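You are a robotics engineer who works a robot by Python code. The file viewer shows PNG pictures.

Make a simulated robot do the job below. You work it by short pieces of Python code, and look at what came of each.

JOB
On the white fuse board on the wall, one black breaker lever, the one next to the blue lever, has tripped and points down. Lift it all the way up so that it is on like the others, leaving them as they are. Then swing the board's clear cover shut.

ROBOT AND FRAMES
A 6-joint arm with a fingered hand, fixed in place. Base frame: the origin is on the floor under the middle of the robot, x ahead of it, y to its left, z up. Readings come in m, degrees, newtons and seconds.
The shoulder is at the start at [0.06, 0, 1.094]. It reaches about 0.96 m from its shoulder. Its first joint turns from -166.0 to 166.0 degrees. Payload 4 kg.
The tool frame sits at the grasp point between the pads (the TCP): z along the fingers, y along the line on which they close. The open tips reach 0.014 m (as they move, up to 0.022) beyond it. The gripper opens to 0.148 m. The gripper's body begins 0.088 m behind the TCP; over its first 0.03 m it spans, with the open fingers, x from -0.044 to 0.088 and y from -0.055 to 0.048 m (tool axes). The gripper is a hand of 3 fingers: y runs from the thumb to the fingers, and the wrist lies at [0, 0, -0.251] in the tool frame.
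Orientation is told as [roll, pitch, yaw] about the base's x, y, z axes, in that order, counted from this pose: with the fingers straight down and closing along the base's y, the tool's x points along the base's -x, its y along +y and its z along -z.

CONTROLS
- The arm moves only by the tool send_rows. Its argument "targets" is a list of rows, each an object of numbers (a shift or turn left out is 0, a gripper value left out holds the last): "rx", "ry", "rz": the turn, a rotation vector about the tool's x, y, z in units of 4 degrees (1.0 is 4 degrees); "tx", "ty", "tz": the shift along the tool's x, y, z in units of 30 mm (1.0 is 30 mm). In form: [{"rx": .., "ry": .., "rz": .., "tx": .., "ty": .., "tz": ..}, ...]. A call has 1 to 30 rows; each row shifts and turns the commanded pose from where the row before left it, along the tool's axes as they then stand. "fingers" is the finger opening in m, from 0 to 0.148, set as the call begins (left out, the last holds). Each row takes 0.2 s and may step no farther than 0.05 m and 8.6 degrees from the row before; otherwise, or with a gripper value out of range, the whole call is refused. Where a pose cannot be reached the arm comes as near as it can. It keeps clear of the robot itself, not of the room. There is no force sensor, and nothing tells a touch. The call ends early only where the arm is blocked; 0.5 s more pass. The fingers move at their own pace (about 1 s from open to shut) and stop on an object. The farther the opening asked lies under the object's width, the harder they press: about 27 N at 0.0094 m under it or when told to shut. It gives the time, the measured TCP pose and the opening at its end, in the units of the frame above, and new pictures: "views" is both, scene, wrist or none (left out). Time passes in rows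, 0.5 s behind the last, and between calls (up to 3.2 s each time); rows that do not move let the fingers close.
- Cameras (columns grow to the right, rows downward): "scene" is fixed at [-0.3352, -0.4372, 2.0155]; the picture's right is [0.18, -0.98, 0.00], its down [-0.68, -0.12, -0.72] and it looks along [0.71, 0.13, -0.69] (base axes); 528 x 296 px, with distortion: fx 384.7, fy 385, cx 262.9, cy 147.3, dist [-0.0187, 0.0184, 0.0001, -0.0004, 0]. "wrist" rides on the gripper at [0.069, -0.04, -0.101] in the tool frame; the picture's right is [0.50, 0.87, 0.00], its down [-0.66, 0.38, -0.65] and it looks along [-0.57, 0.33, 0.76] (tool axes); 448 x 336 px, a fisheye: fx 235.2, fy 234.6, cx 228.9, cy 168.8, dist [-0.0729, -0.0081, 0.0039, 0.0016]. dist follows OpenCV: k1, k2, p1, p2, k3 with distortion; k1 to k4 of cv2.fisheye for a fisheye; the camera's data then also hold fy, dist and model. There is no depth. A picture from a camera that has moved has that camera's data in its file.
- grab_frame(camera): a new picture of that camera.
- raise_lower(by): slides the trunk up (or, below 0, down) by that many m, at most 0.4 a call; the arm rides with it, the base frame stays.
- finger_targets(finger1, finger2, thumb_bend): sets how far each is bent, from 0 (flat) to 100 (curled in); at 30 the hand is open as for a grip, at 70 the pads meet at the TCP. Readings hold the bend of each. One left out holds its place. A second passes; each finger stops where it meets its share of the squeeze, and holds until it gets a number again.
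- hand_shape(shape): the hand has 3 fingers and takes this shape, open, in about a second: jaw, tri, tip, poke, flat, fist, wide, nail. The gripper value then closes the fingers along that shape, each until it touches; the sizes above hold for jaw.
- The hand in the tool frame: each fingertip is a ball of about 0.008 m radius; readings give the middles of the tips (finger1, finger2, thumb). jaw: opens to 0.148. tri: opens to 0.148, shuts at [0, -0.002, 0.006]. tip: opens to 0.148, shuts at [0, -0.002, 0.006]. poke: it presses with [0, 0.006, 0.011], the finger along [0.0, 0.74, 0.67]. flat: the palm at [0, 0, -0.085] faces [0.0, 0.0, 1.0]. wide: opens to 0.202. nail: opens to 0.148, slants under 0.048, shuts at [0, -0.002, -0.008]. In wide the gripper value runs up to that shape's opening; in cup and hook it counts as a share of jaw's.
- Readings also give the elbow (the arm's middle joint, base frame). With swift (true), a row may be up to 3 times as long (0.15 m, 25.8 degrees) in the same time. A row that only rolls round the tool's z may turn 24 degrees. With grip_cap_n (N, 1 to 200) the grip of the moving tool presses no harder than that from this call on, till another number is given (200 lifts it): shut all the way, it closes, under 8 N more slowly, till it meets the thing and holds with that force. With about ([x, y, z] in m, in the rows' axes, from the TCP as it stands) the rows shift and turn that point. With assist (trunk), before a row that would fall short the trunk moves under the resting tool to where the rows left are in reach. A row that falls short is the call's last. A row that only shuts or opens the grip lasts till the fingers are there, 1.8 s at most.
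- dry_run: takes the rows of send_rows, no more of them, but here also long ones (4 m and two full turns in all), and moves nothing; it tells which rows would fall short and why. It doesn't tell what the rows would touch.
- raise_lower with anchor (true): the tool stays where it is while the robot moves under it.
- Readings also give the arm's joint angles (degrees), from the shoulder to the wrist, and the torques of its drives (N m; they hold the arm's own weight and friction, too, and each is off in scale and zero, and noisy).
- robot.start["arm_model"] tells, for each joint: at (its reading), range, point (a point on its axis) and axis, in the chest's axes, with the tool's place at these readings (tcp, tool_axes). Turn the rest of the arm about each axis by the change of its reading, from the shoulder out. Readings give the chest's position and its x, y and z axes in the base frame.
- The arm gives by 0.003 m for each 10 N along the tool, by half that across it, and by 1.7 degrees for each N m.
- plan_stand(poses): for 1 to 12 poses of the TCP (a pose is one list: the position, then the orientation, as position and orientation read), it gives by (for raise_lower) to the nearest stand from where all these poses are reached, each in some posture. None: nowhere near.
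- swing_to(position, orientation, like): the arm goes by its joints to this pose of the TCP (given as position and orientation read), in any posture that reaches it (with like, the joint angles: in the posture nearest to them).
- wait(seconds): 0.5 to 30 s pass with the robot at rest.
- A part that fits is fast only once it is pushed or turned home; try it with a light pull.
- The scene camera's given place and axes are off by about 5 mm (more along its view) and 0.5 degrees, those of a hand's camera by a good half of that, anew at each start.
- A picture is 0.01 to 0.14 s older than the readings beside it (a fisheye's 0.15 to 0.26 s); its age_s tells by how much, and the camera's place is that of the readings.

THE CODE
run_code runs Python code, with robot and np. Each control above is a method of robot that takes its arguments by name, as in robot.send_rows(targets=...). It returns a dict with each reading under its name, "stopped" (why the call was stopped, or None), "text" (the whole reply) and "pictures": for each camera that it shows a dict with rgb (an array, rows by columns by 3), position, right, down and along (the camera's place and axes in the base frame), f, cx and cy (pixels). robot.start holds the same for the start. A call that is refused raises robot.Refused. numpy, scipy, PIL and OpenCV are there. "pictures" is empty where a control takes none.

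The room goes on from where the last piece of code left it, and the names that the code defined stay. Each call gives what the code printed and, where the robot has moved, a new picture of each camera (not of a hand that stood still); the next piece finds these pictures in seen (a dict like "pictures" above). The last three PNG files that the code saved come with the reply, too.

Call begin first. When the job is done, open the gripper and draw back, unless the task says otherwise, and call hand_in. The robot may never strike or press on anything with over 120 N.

Request:
begin()

```text
The code runs in /workdir/runs/start0.
time: 0.0
position: [0.2126, -0.2655, 1.3888]
orientation: [0.0, -0.1, 0.1]
width: 0.1479
shape: jaw
bend: [30.0, 30.0, 30.0]
fingertips: [[0.0707, 0.0402, 0.0064], [-0.0711, 0.0409, 0.0056], [0.0003, -0.0823, 0.006]]
joint angles: [60.1, -1.0, 0.0, 69.0, -58.7, 146.2, 151.3]
joint torques: [0.36, -8.59, -0.16, -7.47, -0.04, -0.06, 0.02]
elbow: [0.0771, -0.0272, 1.4856]
trunk travel left (down, up): [-0.525, 0.065]
chest position: [-0.0004, 0.0, 1.0957]
chest axes: [[1.0, 0.0004, 0.0002], [-0.0004, 1.0, 0.0], [-0.0002, 0.0, 1.0]]
at 0 s; pictures: scene, wrist
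```

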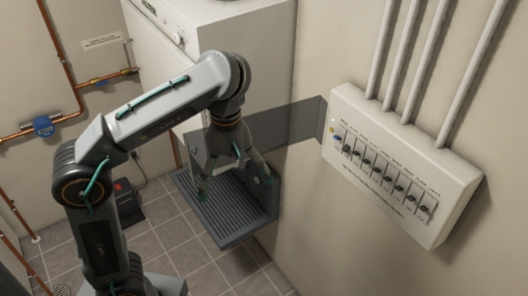

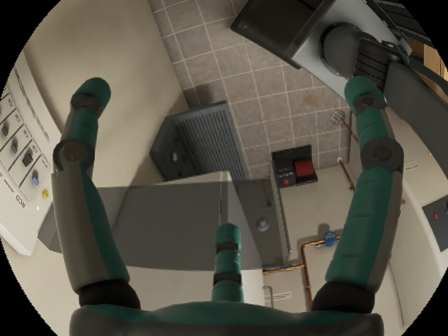

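```python
from PIL import Image
import cv2
s=robot.start
for k,v in s.items():
    if k!='pictures': print(k,v)
for c,p in s['pictures'].items():
    print(c,{k:v for k,v in p.items() if k!='rgb'})
def up(rgb,name,box=None,sc=3):
    im=Image.fromarray(rgb)
    if box: im=im.crop(box)
    im=im.resize((im.width*sc,im.height*sc),Image.BICUBIC)
    im.save(name)
up(s['pictures']['scene']['rgb'],'a.png',None,3)
up(s['pictures']['scene']['rgb'],'b.png',(300,70,500,260),6)
up(s['pictures']['wrist']['rgb'],'c.png',None,3)
```

```text
stopped None
text time: 0.0
position: [0.2126, -0.2655, 1.3888]
orientation: [0.0, -0.1, 0.1]
width: 0.1479
shape: jaw
bend: [30.0, 30.0, 30.0]
fingertips: [[0.0707, 0.0402, 0.0064], [-0.0711, 0.0409, 0.0056], [0.0003, -0.0823, 0.006]]
joint angles: [60.1, -1.0, 0.0, 69.0, -58.7, 146.2, 151.3]
joint torques: [0.36, -8.59, -0.16, -7.47, -0.04, -0.06, 0.02]
elbow: [0.0771, -0.0272, 1.4856]
trunk travel left (down, up): [-0.525, 0.065]
chest position: [-0.0004, 0.0, 1.0957]
chest axes: [[1.0, 0.0004, 0.0002], [-0.0004, 1.0, 0.0], [-0.0002, 0.0, 1.0]]
time 0.0
position [0.2126, -0.2655, 1.3888]
orientation [0.0, -0.1, 0.1]
width 0.1479
shape jaw
bend [30.0, 30.0, 30.0]
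fingertips [[0.0707, 0.0402, 0.0064], [-0.0711, 0.0409, 0.0056], [0.0003, -0.0823, 0.006]]
joint angles [60.1, -1.0, 0.0, 69.0, -58.7, 146.2, 151.3]
joint torques [0.36, -8.59, -0.16, -7.47, -0.04, -0.06, 0.02]
elbow [0.0771, -0.0272, 1.4856]
trunk travel left (down, up) [-0.525, 0.065]
chest position [-0.0004, 0.0, 1.0957]
chest axes [[1.0, 0.0004, 0.0002], [-0.0004, 1.0, 0.0], [-0.0002, 0.0, 1.0]]
arm_model {'at': [60.08, -1.02, 0.0, 69.04, -58.66, 146.22, 151.26], 'range': [[-164.0, 164.0], [-84.0, 118.0], [0.0, 0.0], [2.0, 147.0], [-164.0, 164.0], [-164.0, 164.0], [-172.0, 172.0]], 'point': [[0.0601, 0.0, -0.1669], [0.0602, 0.0, -0.0009], [0.0591, 0.0018, 0.1168], [0.0755, -0.0266, 0.3919], [0.1147, -0.0946, 0.4641], [0.2128, -0.265, 0.5435], [0.2129, -0.265, 0.4735]], 'axis': [[-0.0002, 0.0, -1.0], [0.8667, 0.4988, -0.0001], [0.0, 0.0, 0.0], [0.8667, 0.4988, -0.0001], [0.4626, -0.8037, 0.3742], [0.7597, -0.4172, -0.4988], [0.0016, -0.0004, -1.0]], 'slides': [False, False, False, False, False, False, False], 'tcp': [0.2132, -0.2651, 0.2928], 'tool_axes': [[-1.0, 0.0008, -0.0016], [0.0008, 1.0, -0.0004], [0.0016, -0.0004, -1.0]]}
scene {'position': array([-0.3352, -0.4372,  2.0155]), 'right': array([ 0.1768, -0.9842,  0.    ]), 'down': array([-0.6796, -0.1221, -0.7233]), 'along': array([ 0.7119,  0.1279, -0.6905]), 'f': 384.7, 'cx': 262.9, 'cy': 147.3, 'fy': 385.0, 'dist': array([-0.0187,  0.0184,  0.0001, -0.0004,  0.    ]), 'model': 'radial', 'age_s': 0.106}
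wrist {'position': array([ 0.1437, -0.3048,  1.4887]), 'right': array([-0.5001,  0.8659, -0.0016]), 'down': array([0.6552, 0.3796, 0.6533]), 'along': array([ 0.5662,  0.3257, -0.7572]), 'f': 235.2, 'cx': 228.9, 'cy': 168.8, 'fy': 234.6, 'dist': array([-0.0729, -0.0081,  0.0039,  0.0016]), 'model': 'fisheye', 'age_s': 0.212}
at 0 s; pictures: a.png, b.png, c.png
```

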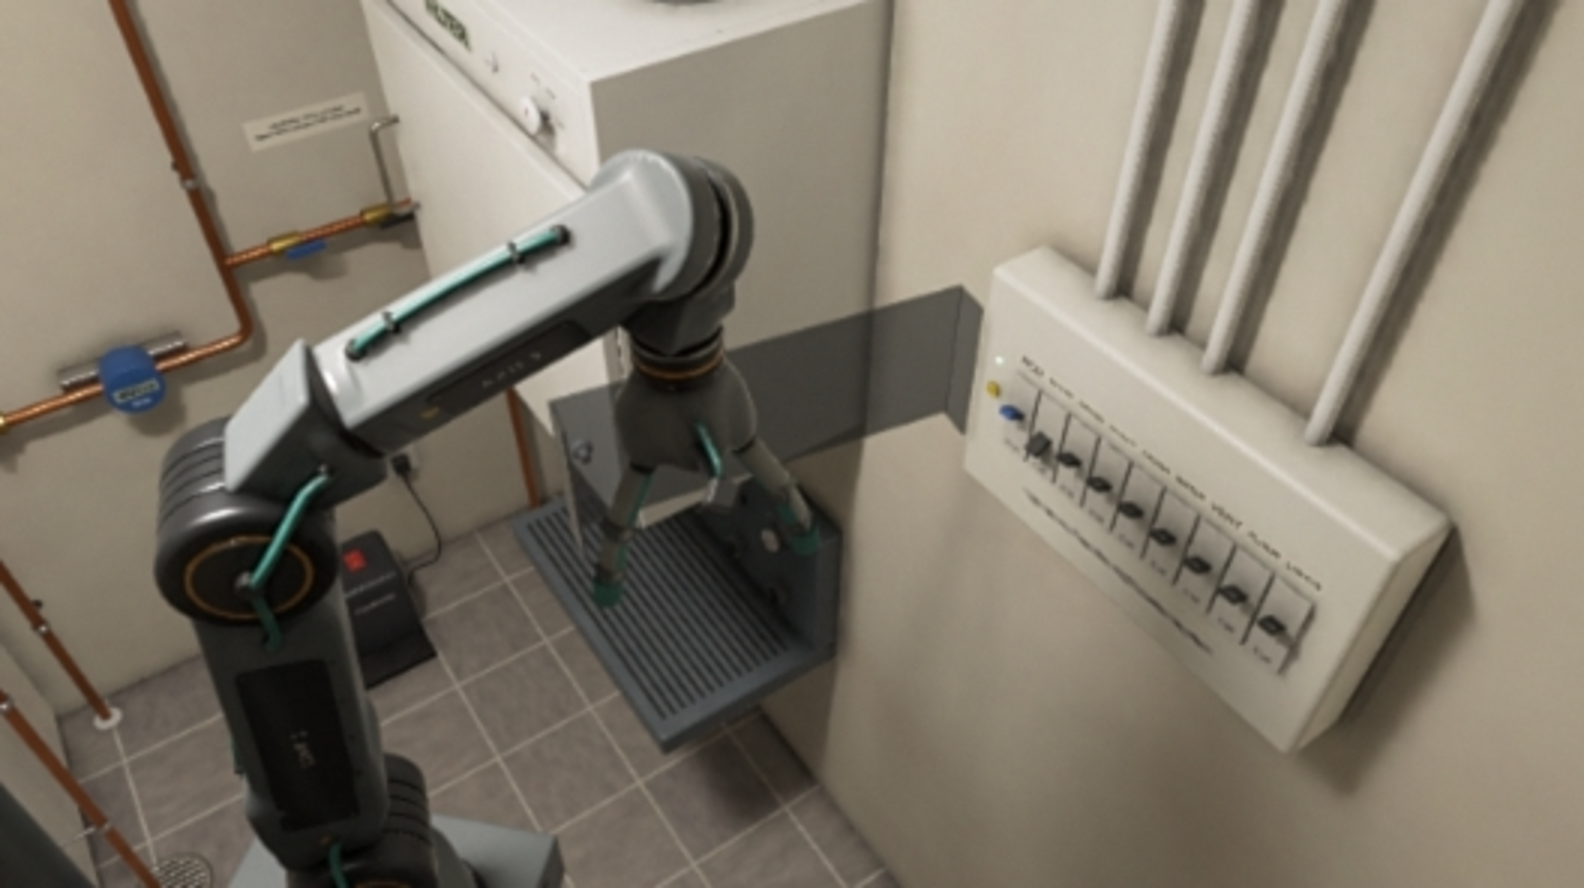

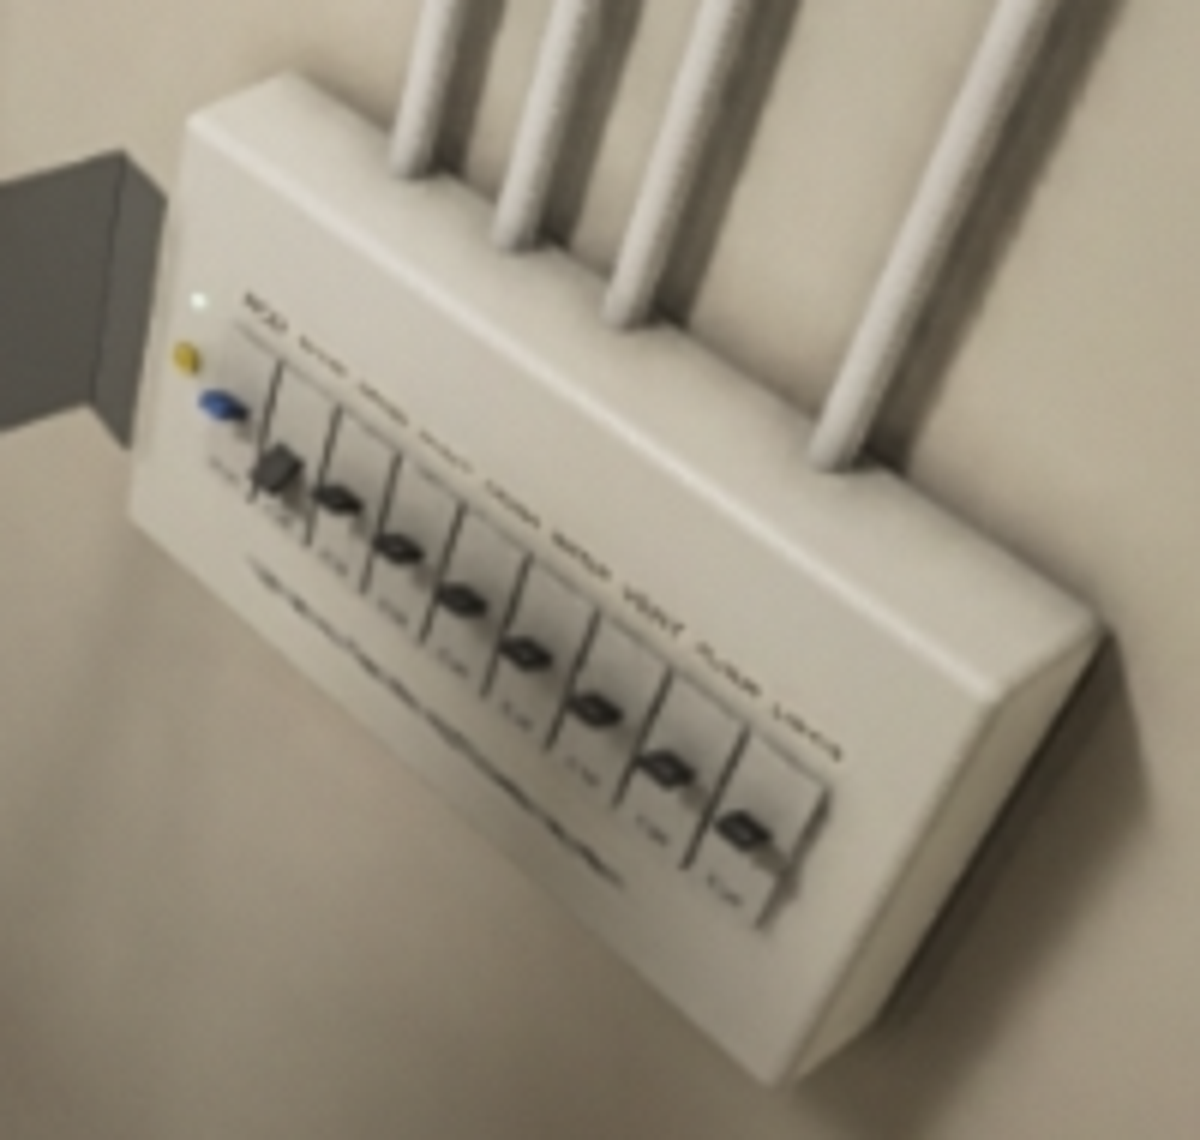

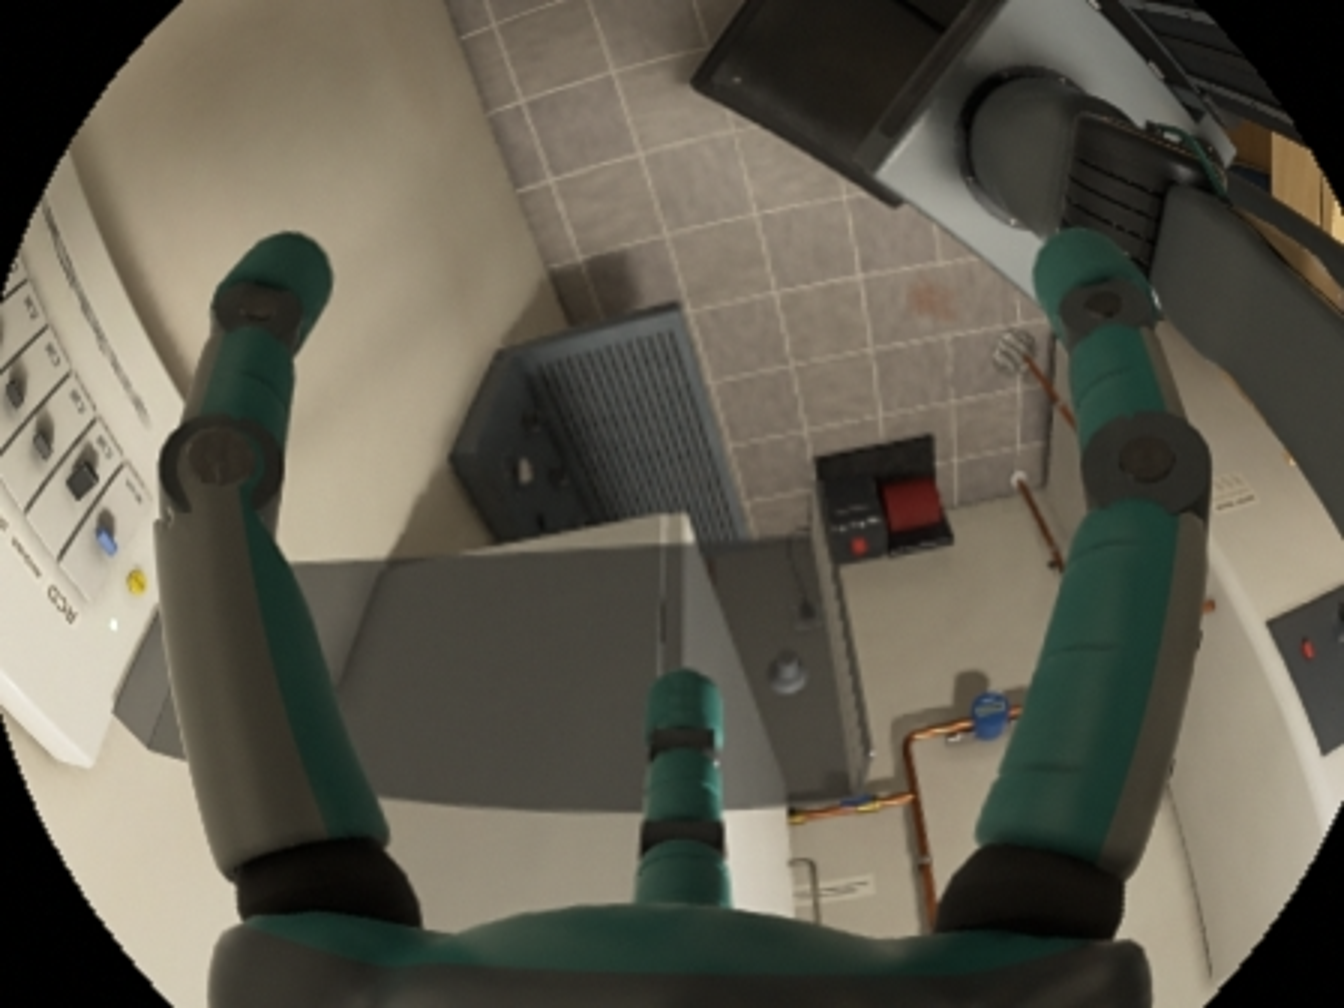

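```python
from scipy.spatial.transform import Rotation as Rot
np.set_printoptions(precision=4,suppress=True)
def ray(p,u,v):
    K=np.array([[p['f'],0,p['cx']],[0,p['fy'],p['cy']],[0,0,1.]])
    pt=np.array([[[u,v]]],float)
    if p['model']=='fisheye':
        x=(u-p['cx'])/p['f']; y=(v-p['cy'])/p['fy']; td=np.hypot(x,y); k=p['dist']; t=td
        for i in range(30):
            f=t*(1+k[0]*t**2+k[1]*t**4+k[2]*t**6+k[3]*t**8)-td
            df=1+3*k[0]*t**2+5*k[1]*t**4+7*k[2]*t**6+9*k[3]*t**8
            t-=f/df
        d=np.array([np.sin(t)*x/max(td,1e-9),np.sin(t)*y/max(td,1e-9),np.cos(t)])
    else:
        q=cv2.undistortPoints(pt,K,np.array(p['dist']))[0,0]; d=np.array([q[0],q[1],1.])
    w=d[0]*np.array(p['right'])+d[1]*np.array(p['down'])+d[2]*np.array(p['along'])
    return np.array(p['position']),w/np.linalg.norm(w)
def proj(p,X):
    X=np.array(X,float)-p['position']; c=np.array([X@p['right'],X@p['down'],X@p['along']])
    if p['model']=='fisheye':
        r=np.hypot(c[0],c[1]); t=np.arctan2(r,c[2]); k=p['dist']
        td=t*(1+k[0]*t**2+k[1]*t**4+k[2]*t**6+k[3]*t**8)
        return np.array([p['cx']+p['f']*td*c[0]/r,p['cy']+p['fy']*td*c[1]/r])
    K=np.array([[p['f'],0,p['cx']],[0,p['fy'],p['cy']],[0,0,1.]])
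    return cv2.projectPoints(c[None],np.zeros(3),np.zeros(3),K,np.array(p['dist']))[0][0,0]
def tri(obs):
    A=np.zeros((3,3));b=np.zeros(3);rs=[]
    for p,u,v in obs:
        o,d=ray(p,u,v);M=np.eye(3)-np.outer(d,d);A+=M;b+=M@o;rs.append((o,d))
    X=np.linalg.solve(A,b)
    return X,[round(float(np.linalg.norm(np.cross(X-o,d))),4) for o,d in rs]
S0=s['pictures']['scene'];W0=s['pictures']['wrist']
def c3(u,v): return ((u+.5)/3-.5,(v+.5)/3-.5)
pairs={'blue':((1008,411),(106,541)),'yellow':((992,387),(136,581)),'led':((999,360),(113,624)),'trip':((1037,447),(82,482)),'n2':((1069,460),(43,442)),'n3':((1099,483),(14,387)),
'boardTL':((995,272),(92,765)),'knob':((581,452),(787,673)),'covTophinge':((963,286),(150,748)),'covfreeTop':((550,402),(850,795)),'covfreeBot':((573,530),(812,537)),'boilerbot':((640,528),(687,514))}
for k,(a,b) in pairs.items():
    print(k,*tri([(S0,*c3(*a)),(W0,*c3(*b))]))
up(S0['rgb'],'a.png',(160,80,340,210),7)
```

```text
blue [ 0.4875 -0.4977  1.2903] [0.0028, 0.0028]
yellow [ 0.5296 -0.4822  1.2809] [0.0034, 0.0034]
led [ 0.5318 -0.4842  1.3152] [0.0018, 0.0018]
trip [ 0.4613 -0.5264  1.2767] [0.0002, 0.0002]
n2 [ 0.4363 -0.5543  1.2866] [0.0018, 0.0018]
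n3 [ 0.4064 -0.5799  1.2893] [0.0035, 0.0035]
boardTL [ 0.5536 -0.4678  1.4015] [0.0003, 0.0003]
knob [ 0.3727 -0.1159  1.2816] [0.0023, 0.0023]
covTophinge [ 0.5828 -0.4415  1.3608] [0.0006, 0.0006]
covfreeTop [ 0.3509 -0.1051  1.3603] [0.0022, 0.0022]
covfreeBot [ 0.344  -0.1087  1.2043] [0.0032, 0.0032]
boilerbot [ 0.415  -0.1486  1.1377] [0.0034, 0.0034]
at 0 s; pictures: a.png
```

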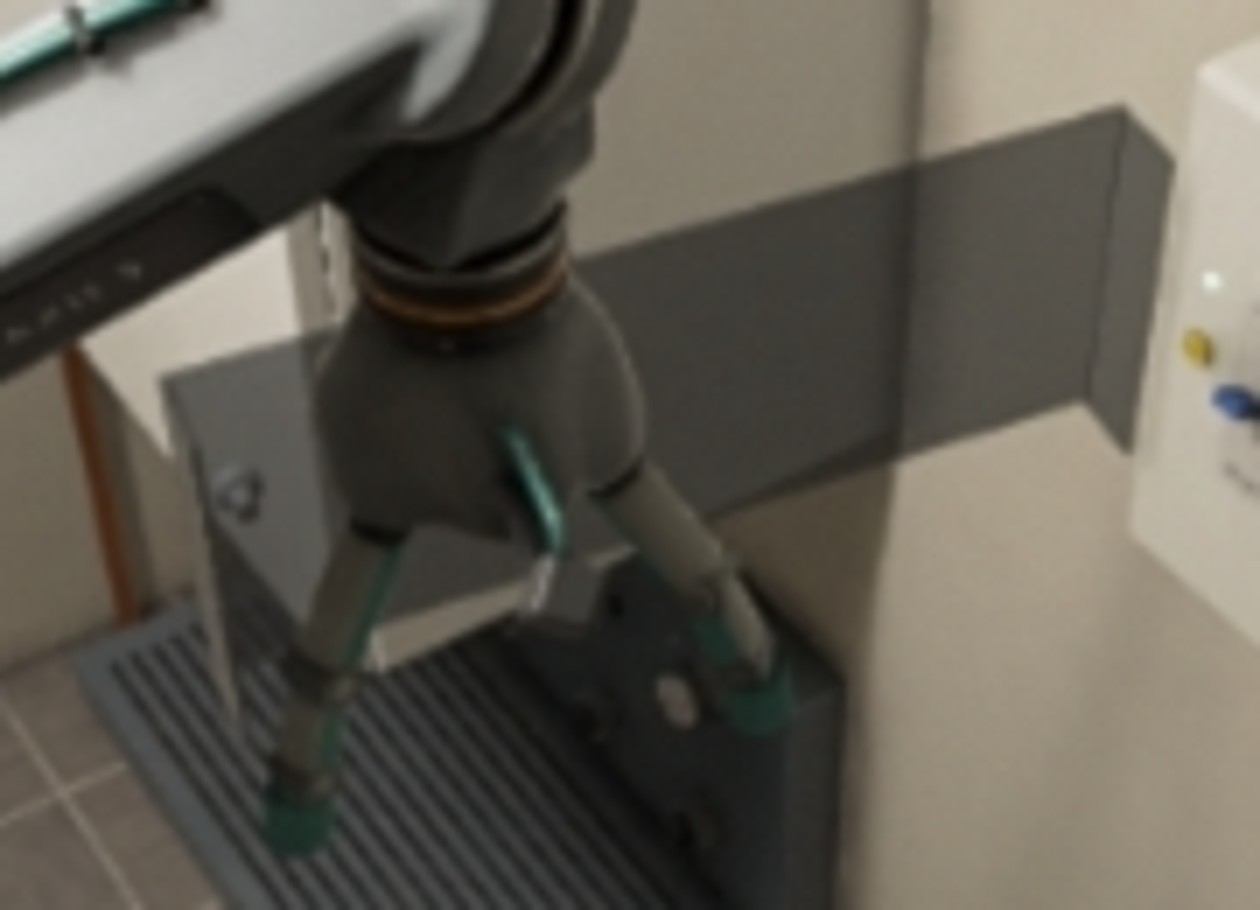

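```python
def hitz(p,u,v,z):
    o,d=ray(p,u,v);return o+d*(z-o[2])/d[2]
A=hitz(S0,*c3(995,272),1.4015);B=hitz(S0,*c3(1395,560),1.4015);C=hitz(S0,*c3(1045,246),1.4015);D=hitz(S0,*c3(1450,520),1.4015)
print(A,B,C,D,np.linalg.norm(B-A),np.degrees(np.arctan2(*(B-A)[[1,0]])),np.degrees(np.arctan2(*(D-C)[[1,0]])))
lv=[(1069,460),(1099,483),(1130,508),(1163,535),(1197,563),(1233,593),(1271,624)]
L=np.array([hitz(S0,*c3(*a),1.29) for a in lv]);print(L,np.linalg.norm(np.diff(L,axis=0),axis=1),np.degrees(np.arctan2(*(L[-1]-L[0])[[1,0]])))
R0=np.diag([-1.,1,-1])
def o2R(o): return Rot.from_euler('xyz',o,degrees=True).as_matrix()@R0
def R2o(R): return Rot.from_matrix(R@R0.T).as_euler('xyz',degrees=True)
am=s['arm_model']
def fk(q,chest):
    T=np.eye(4);pts=[]
    for i in range(7):
        p=np.array(am['point'][i]);a=np.array(am['axis'][i])
        pts.append(T[:3,:3]@p+T[:3,3]+chest)
        if np.linalg.norm(a)<.5: continue
        Rr=Rot.from_rotvec(a/np.linalg.norm(a)*np.radians(q[i]-am['at'][i])).as_matrix()
        M=np.eye(4);M[:3,:3]=Rr;M[:3,3]=p-Rr@p;T=T@M
    return T[:3,:3]@np.array(am['tcp'])+T[:3,3]+chest,T[:3,:3]@np.array(am['tool_axes']).T,np.array(pts)
print(fk(s['joint angles'],np.array(s['chest position'])))
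```

```text
[ 0.5532 -0.468   1.4015] [ 0.2561 -0.7611  1.4015] [ 0.6038 -0.5123  1.4015] [ 0.3029 -0.8079  1.4015] 0.4172906666845507 -135.3982983102686 -135.50919232629735
[[ 0.4353 -0.5535  1.29  ]
 [ 0.4107 -0.5797  1.29  ]
 [ 0.3848 -0.6056  1.29  ]
 [ 0.3579 -0.632   1.29  ]
 [ 0.3313 -0.658   1.29  ]
 [ 0.304  -0.6842  1.29  ]
 [ 0.2773 -0.7107  1.29  ]] [0.0359 0.0366 0.0376 0.0372 0.0379 0.0376] -135.14108957406188
(array([ 0.2126, -0.2654,  1.3886]), array([[-1.    ,  0.0019,  0.0011],
       [ 0.0019,  1.    , -0.0013],
       [-0.0011, -0.0013, -1.    ]]), array([[ 0.0597,  0.    ,  0.9288],
       [ 0.0598, -0.    ,  1.0948],
       [ 0.0587,  0.0018,  1.2125],
       [ 0.0752, -0.0267,  1.4876],
       [ 0.1143, -0.0947,  1.5598],
       [ 0.2123, -0.2651,  1.6393],
       [ 0.2124, -0.2652,  1.5693]]))
at 0 s; pictures: none, as the robot has not moved
```

```python
from scipy.optimize import least_squares
ang=np.radians(-135.3)
tv=np.array([np.cos(ang),np.sin(ang),0]);zv=np.array([0,0,1.]);nv=np.cross(tv,zv);print(tv,nv)
O=np.array([0.553,-0.468,0])
def Bw(a,d,z): return O+a*tv+d*nv+z*zv
def wB(X): X=np.array(X)-O; return np.array([X@tv,X@nv,X@zv])
last=s
def pose(r=None):
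    r=r or last
    return np.array(r['position']),o2R(r['orientation'])
def mkrows(p0,R0_,p1,R1,step=0.03,astep=6):
    rv=Rot.from_matrix(R0_.T@R1).as_rotvec()
    n=int(max(1,np.ceil(np.linalg.norm(p1-p0)/step-1e-6),np.ceil(np.degrees(np.linalg.norm(rv))/astep-1e-6)))
    rows=[];R=R0_.copy()
    for i in range(n):
        t=R.T@((p1-p0)/n)/0.03;r=np.degrees(rv)/n/4
        rows.append(dict(tx=float(t[0]),ty=float(t[1]),tz=float(t[2]),rx=float(r[0]),ry=float(r[1]),rz=float(r[2])))
        R=R@Rot.from_rotvec(rv/n).as_matrix()
    return rows
def ik(p,R,q0,chest):
    idx=[0,1,3,4,5,6]
    def f(x):
        q=np.zeros(7);q[idx]=x;P,Rr,_=fk(q,chest)
        return np.r_[P-p,0.2*Rot.from_matrix(Rr@R.T).as_rotvec()]
    r=least_squares(f,np.array(q0)[idx]);q=np.zeros(7);q[idx]=r.x
    return q,np.linalg.norm(r.fun)
def simpath(ps,q0,chest,n=6):
    q=np.array(q0);
    for (p0,Ra),(p1,Rb) in zip(ps[:-1],ps[1:]):
        rv=Rot.from_matrix(Ra.T@Rb).as_rotvec()
        for i in range(1,n*3+1):
            u=i/n/3;p=p0+(p1-p0)*u;R=Ra@Rot.from_rotvec(rv*u).as_matrix()
            q,e=ik(p,R,q,chest)
            if i%3==0:
                pts=fk(q,chest)[2]
                print(q.round(0),round(e,4),'tcp',wB(p).round(3),'wr',wB(pts[5]).round(3),'el',wB(pts[3]).round(3))
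    return q
RA=np.c_[np.cross(zv,-nv),zv,-nv]
print(R2o(RA), wB(last['position']))
p0,Rc=pose()
simpath([(p0,Rc),(Bw(0.14,0.14,1.29),RA)],last['joint angles'],np.array(last['chest position']))
print(robot.dry_run(targets=mkrows(p0,Rc,Bw(0.14,0.14,1.29),RA))['text'])
```

```text
[-0.7108 -0.7034  0.    ] [-0.7034  0.7108  0.    ]
[  90.     0.  -135.3] [0.0995 0.3834 1.3888]
[ 72.   1.   0.  73. -29. 132. 171.] 0.0 tcp [0.106 0.343 1.372] wr [0.174 0.383 1.61 ] el [0.042 0.64  1.486]
[ 81.   1.   0.  83.  -2. 114. 189.] 0.0 tcp [0.113 0.302 1.356] wr [0.226 0.396 1.559] el [0.047 0.644 1.486]
[ 86.  -0.   0.  96.  25.  95. 202.] 0.0 tcp [0.12  0.262 1.339] wr [0.249 0.414 1.491] el [0.045 0.652 1.487]
[ 86.  -1.   0. 111.  53.  76. 207.] 0.0 tcp [0.127 0.221 1.323] wr [0.239 0.424 1.417] el [0.041 0.657 1.488]
[ 80.  -0.   0. 124.  90.  61. 202.] 0.0 tcp [0.133 0.181 1.306] wr [0.2   0.419 1.346] el [0.041 0.65  1.487]
[ 68.   4.   0. 131. 135.  57. 186.] 0.0 tcp [0.14 0.14 1.29] wr [0.14  0.391 1.29 ] el [0.046 0.62  1.483]
would fall short: row 5, 6, 7, 8, 9, 10, 11, 12, 13, 14, 15, 16, 17, 18, 19, 20, 21, 22, 23, 24, 25 (row 5: joint 6 at its end (1 is at the shoulder); short by 0.006 m and 3.0 degrees; another posture of the arm reaches the last pose; with assist the robot looks for a place from which the rows are in reach)
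fingertips at the last pose, as now bent (base frame): [[0.41, -0.422, 1.33], [0.309, -0.521, 1.33], [0.359, -0.472, 1.207]]
at 0 s; pictures: scene, wrist
```

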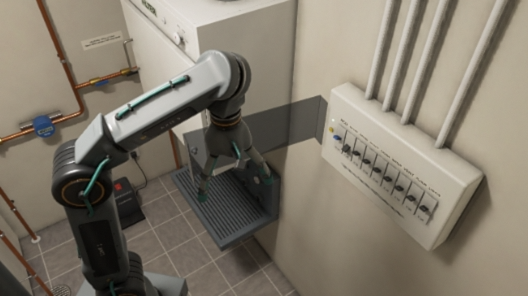

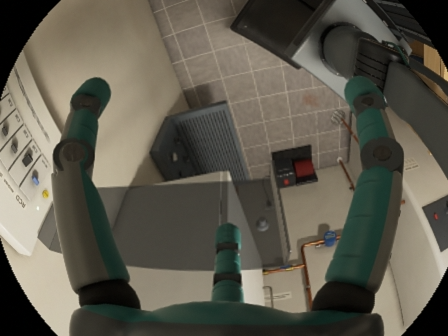

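```python
last=robot.hand_shape(shape='poke');print(last['text'])
lo=np.array([r[0] for r in am['range']]);hi=np.array([r[1] for r in am['range']])
def allik(p,R,chest,N=40):
    rng=np.random.default_rng(0);out=[]
    for i in range(N):
        q,e=ik(p,R,lo+(hi-lo)*rng.random(7),chest)
        q=(q+180)%360-180
        if e<1e-3 and not any(np.abs(q-o).max()<2 for o in out): out.append(q)
    return [q for q in out if (q[:4]>=lo[:4]).all() and (q[:4]<=hi[:4]).all() and abs(q[0]-60)<100]
ch=np.array(last['chest position'])
for dz in (0,-0.15):
  for d in (0.14,0.02):
    print(dz,d)
    for q in allik(Bw(0.11,d,1.28),RA,ch+[0,0,dz],16): print('   ',q.round(0))
```

```text
time: 1.6
position: [0.2123, -0.2656, 1.3887]
orientation: [0.0, -0.1, 0.1]
width: 0.0
shape: poke
bend: [78.0, 78.0, 92.0]
fingertips: [[0.0153, 0.0079, -0.0303], [-0.0156, 0.0086, -0.0303], [-0.0005, 0.0028, 0.005]]
joint angles: [60.1, -1.0, 0.0, 69.1, -58.6, 146.2, 151.3]
joint torques: [0.21, -8.62, -0.11, -7.44, 0.0, -0.1, 0.06]
elbow: [0.0772, -0.0244, 1.4833]
trunk travel left (down, up): [-0.525, 0.065]
chest position: [-0.0004, 0.0, 1.0957]
chest axes: [[1.0, 0.0, 0.0002], [0.0, 1.0, 0.0], [-0.0002, 0.0, 1.0]]
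0 0.14
    [ 62.   4.   0. 134. 142.  58. 180.]
    [ 62.   4.   0. 134.  -7. -58.  31.]
0 0.02
    [ 58.  18.   0. 113.  -5. -49.  27.]
    [  58.   18.    0.  113.  149.   49. -179.]
-0.15 0.14
    [  62.   -6.    0.  114.  127.   28. -144.]
    [ 62.  -6.   0. 114. -38. -28.  50.]
-0.15 0.02
    [  58.   10.    0.   95.  134.   22. -147.]
    [ 58.  10.   0.  95. -34. -22.  44.]
at 2 s; pictures: scene, wrist
```

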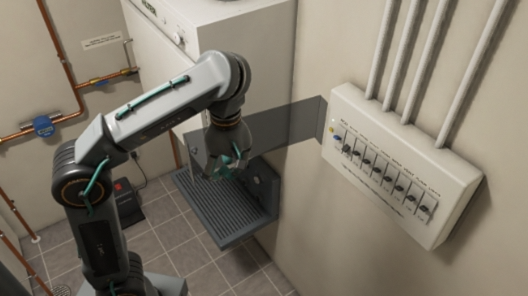

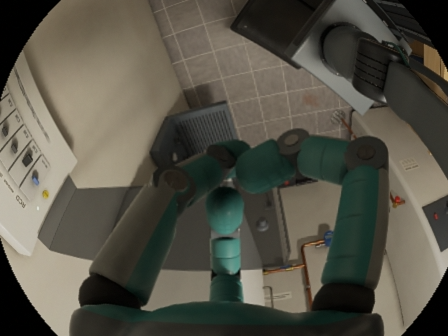

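```python
def jpath(q0,q1,ch,n=10):
    for u in np.linspace(0,1,n+1):
        q=np.array(q0)*(1-u)+np.array(q1)*u;P,R,pts=fk(q,ch)
        print(q.round(0),'tcp',wB(P).round(3),'palm',wB(P-0.1*R[:,2]).round(3),'cam',wB(P+R@[.069,-.04,-.101]).round(3),'wr',wB(pts[5]).round(3))
q1,e=ik(Bw(0.17,0.16,1.33),RA,[62,4,0,134,-7,-58,31],ch);print(q1,e)
jpath(last['joint angles'],q1,ch)
```

```text
[ 74.2296  -0.3552   0.     127.2643 -28.563  -53.1597  46.8285] 8.233622072549677e-07
[ 60.  -1.   0.  69. -59. 146. 151.] tcp [0.099 0.383 1.388] palm [0.099 0.384 1.488] cam [0.176 0.404 1.489] wr [0.1   0.384 1.639]
[ 62.  -1.   0.  75. -56. 126. 141.] tcp [0.161 0.366 1.364] palm [0.141 0.368 1.462] cam [0.219 0.36  1.479] wr [0.111 0.372 1.61 ]
[ 63.  -1.   0.  81. -53. 106. 130.] tcp [0.215 0.339 1.348] palm [0.178 0.348 1.44 ] cam [0.243 0.314 1.471] wr [0.122 0.363 1.579]
[ 64.  -1.   0.  87. -50.  86. 120.] tcp [0.255 0.305 1.336] palm [0.206 0.326 1.421] cam [0.248 0.27  1.46 ] wr [0.132 0.358 1.548]
[ 66.  -1.   0.  92. -47.  66. 110.] tcp [0.282 0.267 1.328] palm [0.226 0.302 1.403] cam [0.238 0.236 1.445] wr [0.142 0.356 1.516]
[ 67.  -1.   0.  98. -44.  47.  99.] tcp [0.293 0.229 1.323] palm [0.236 0.28  1.387] cam [0.217 0.213 1.426] wr [0.151 0.357 1.484]
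[ 69.  -1.   0. 104. -41.  27.  89.] tcp [0.289 0.195 1.319] palm [0.237 0.261 1.372] cam [0.191 0.203 1.402] wr [0.158 0.362 1.452]
[ 70.  -1.   0. 110. -38.   7.  78.] tcp [0.273 0.168 1.318] palm [0.229 0.249 1.359] cam [0.164 0.206 1.375] wr [0.164 0.37  1.42 ]
[ 71.  -0.   0. 116. -35. -13.  68.] tcp [0.245 0.153 1.32 ] palm [0.214 0.244 1.347] cam [0.138 0.219 1.346] wr [0.168 0.381 1.389]
[ 73.  -0.   0. 121. -32. -33.  57.] tcp [0.21  0.149 1.324] palm [0.194 0.247 1.338] cam [0.118 0.239 1.317] wr [0.17  0.394 1.359]
[ 74.  -0.   0. 127. -29. -53.  47.] tcp [0.17 0.16 1.33] palm [0.17 0.26 1.33] cam [0.101 0.261 1.29 ] wr [0.17  0.411 1.33 ]
at 2 s; pictures: none, as the robot has not moved
```

```python
last=robot.swing_to(position=[float(x) for x in Bw(0.17,0.16,1.33)],orientation=[float(x) for x in R2o(RA)],like=[float(x) for x in q1]);print(last['text'])
last=robot.hand_shape(shape='jaw');print(last['text'])
V={}
def grab(name,cam='wrist'):
    r=robot.grab_frame(camera=cam);V[name]=r['pictures'][cam];return V[name]
p=grab('v1');up(p['rgb'],'a.png',None,3)
```

```text
time: 7.2
position: [0.3195, -0.4751, 1.3297]
orientation: [90.2, 0.1, -135.3]
width: 0.0
shape: poke
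bend: [77.0, 78.0, 89.0]
fingertips: [[0.0176, 0.0102, -0.0315], [-0.0159, 0.0082, -0.0321], [0.0005, 0.0, 0.0052]]
joint angles: [74.1, -0.2, 0.0, 127.4, -28.0, -53.5, 46.7]
joint torques: [0.88, -9.76, -0.15, -8.69, 0.21, -0.5, 0.11]
elbow: [0.0695, -0.035, 1.4833]
trunk travel left (down, up): [-0.525, 0.065]
chest position: [-0.0004, 0.0, 1.0957]
chest axes: [[1.0, 0.0, 0.0002], [0.0, 1.0, 0.0], [-0.0002, 0.0, 1.0]]
time: 8.1
position: [0.3191, -0.4752, 1.3298]
orientation: [90.2, 0.1, -135.3]
width: 0.1453
shape: jaw
bend: [31.0, 31.0, 31.0]
fingertips: [[0.0696, 0.0409, 0.0056], [-0.0686, 0.0401, 0.0058], [0.0001, -0.0798, 0.0064]]
joint angles: [74.2, -0.2, 0.0, 127.3, -28.1, -53.5, 46.8]
joint torques: [0.15, -10.44, 0.02, -8.68, 0.26, -0.42, 0.07]
elbow: [0.0695, -0.035, 1.4833]
trunk travel left (down, up): [-0.525, 0.065]
chest position: [-0.0004, 0.0, 1.0957]
chest axes: [[1.0, 0.0, 0.0002], [0.0, 1.0, 0.0], [-0.0002, 0.0, 1.0]]
at 8 s; pictures: scene, wrist, a.png
```

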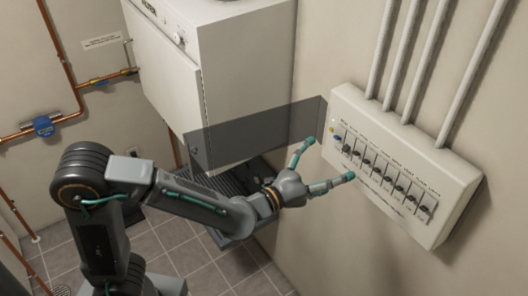

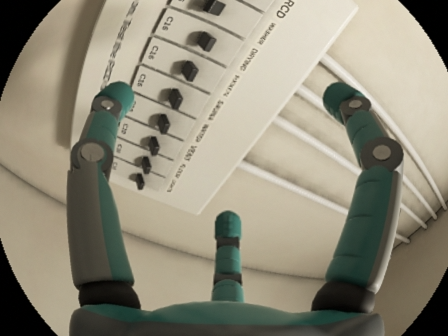

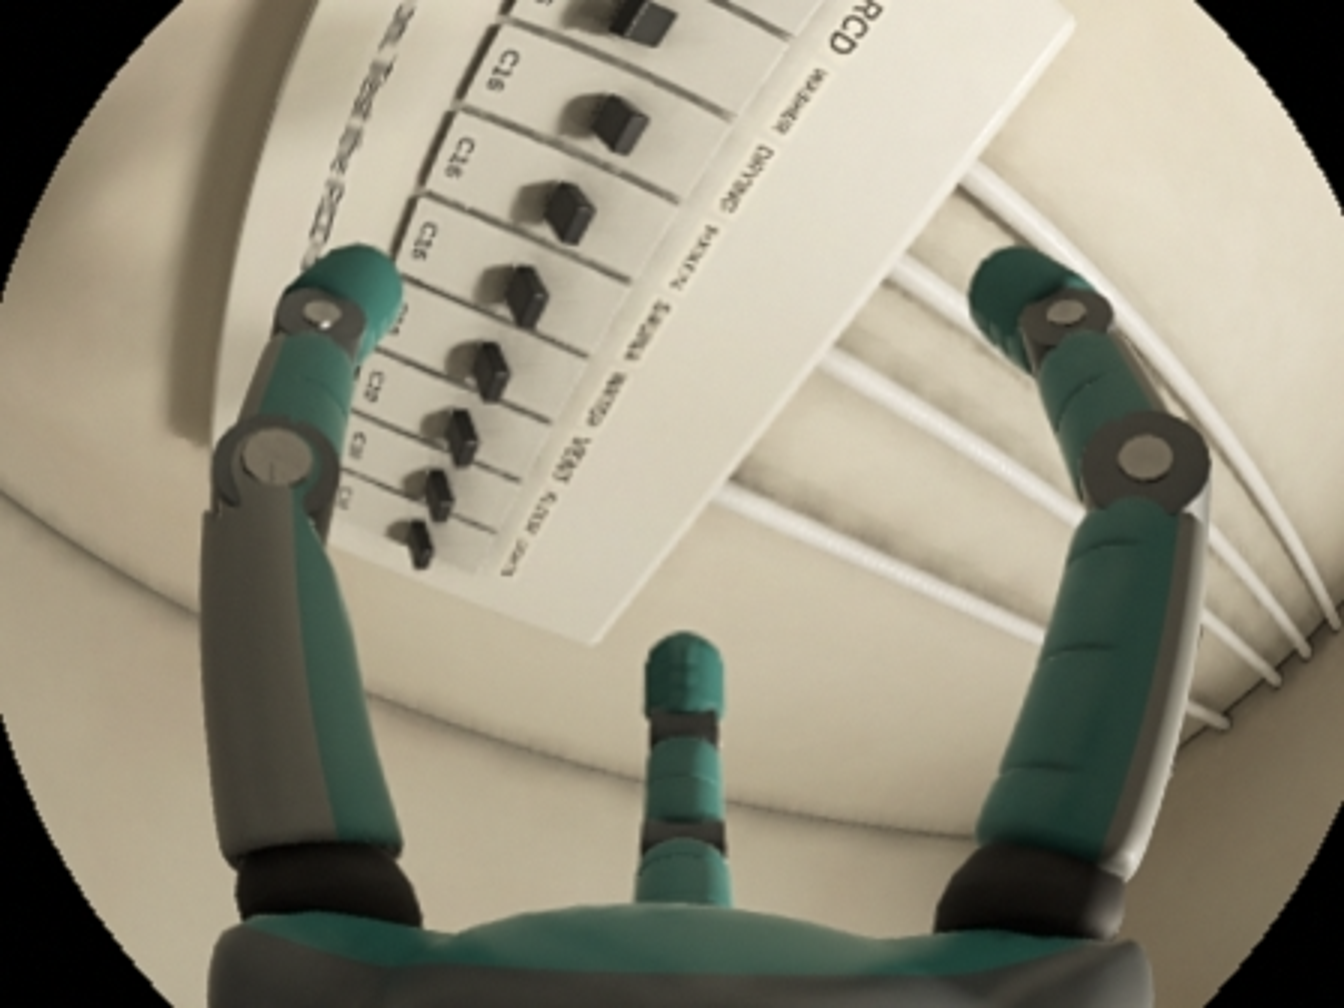

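```python
cmd=[Bw(0.17,0.16,1.33),RA.copy()]
def go(p,R=None,step=0.025,astep=5,show=True,**kw):
    global last,cmd
    R=cmd[1] if R is None else R
    rows=mkrows(cmd[0],cmd[1],np.array(p),R,step,astep)
    for i in range(0,len(rows),30):
        last=robot.send_rows(targets=rows[i:i+30],**kw)
        if last['stopped']: break
    P,Rm=pose()
    if last['stopped']:
        print('STOPPED',last['stopped']);cmd=[P,Rm];raise RuntimeError(last['text'])
    cmd=[np.array(p),R]
    if show: print('at',wB(P),'err',wB(P)-wB(p),'rot',np.degrees(Rot.from_matrix(R.T@Rm).as_rotvec()).round(2),'q',last['joint angles'])
    return last
def projN(p,X):
    X=X-p['position'];c=np.stack([X@p['right'],X@p['down'],X@p['along']],-1)
    if p['model']=='fisheye':
        r=np.hypot(c[...,0],c[...,1]);t=np.arctan2(r,c[...,2]);k=p['dist']
        td=t*(1+k[0]*t**2+k[1]*t**4+k[2]*t**6+k[3]*t**8)
        return p['cx']+p['f']*td*c[...,0]/r,p['cy']+p['fy']*td*c[...,1]/r
    x=c[...,0]/c[...,2];y=c[...,1]/c[...,2];r2=x*x+y*y;k=p['dist'];g=1+k[0]*r2+k[1]*r2**2
    return p['cx']+p['f']*(x*g+2*k[2]*x*y+k[3]*(r2+2*x*x)),p['cy']+p['fy']*(y*g+k[2]*(r2+2*y*y)+2*k[3]*x*y)
def rect(p,d,a0=0.03,a1=0.19,z0=1.225,z1=1.345,res=0.00025,grid=True):
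    aa=np.arange(a0,a1,res);zz=np.arange(z1,z0,-res)
    X=O+aa[None,:,None]*tv+d*nv+zz[:,None,None]*zv
    u,v=projN(p,X);im=cv2.remap(p['rgb'],u.astype('f4'),v.astype('f4'),cv2.INTER_CUBIC)
    if grid:
        for a in np.arange(np.ceil(a0*100-1e-6)/100,a1,0.01):
            x=int(round((a-a0)/res));cv2.line(im,(x,0),(x,8),(255,0,0),1);cv2.putText(im,'%d'%round(a*1000),(x-10,20),0,0.35,(255,0,0),1)
        for z in np.arange(np.ceil(z0*100-1e-6)/100,z1,0.01):
            y=int(round((z1-z)/res));cv2.line(im,(0,y),(8,y),(255,0,0),1);cv2.putText(im,'%d'%round(z*1000),(10,y+4),0,0.35,(255,0,0),1)
    return im
go(Bw(0.11,0.11,1.28));robot.wait(seconds=0.5);grab('v2')
go(Bw(0.075,0.065,1.28));robot.wait(seconds=0.5);grab('v3')
go(Bw(0.14,0.065,1.31));robot.wait(seconds=0.5);grab('v4')
go(Bw(0.105,0.06,1.265));robot.wait(seconds=0.5);grab('v5')
Image.fromarray(np.vstack([np.hstack([rect(V[k],0.008) for k in ('v2','v3')]),np.hstack([rect(V[k],0.008) for k in ('v4','v5')])])).save('a.png')
up(V['v3']['rgb'],'b.png');up(V['v5']['rgb'],'c.png')
```

```text
at [0.1115 0.111  1.28  ] err [0.0015 0.001  0.    ] rot [-0.2 -0.1  0.1] q [60.9, 7.6, 0.0, 128.8, -5.8, -56.7, 29.5]
at [0.0749 0.0659 1.2796] err [-0.0001  0.0009 -0.0004] rot [-0.2 -0.1  0.1] q [53.7, 12.1, 0.0, 122.4, 2.2, -52.8, 22.5]
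at [0.1412 0.0643 1.3094] err [ 0.0012 -0.0007 -0.0006] rot [ 0.2  0.1 -0.1] q [63.6, 11.2, 0.0, 116.6, -15.8, -48.1, 34.5]
at [0.106  0.0598 1.2642] err [ 0.001  -0.0002 -0.0008] rot [ 0.  -0.1 -0.2] q [58.1, 14.8, 0.0, 121.7, -2.5, -55.8, 26.5]
at 15 s; pictures: scene, wrist, a.png, b.png, c.png
```

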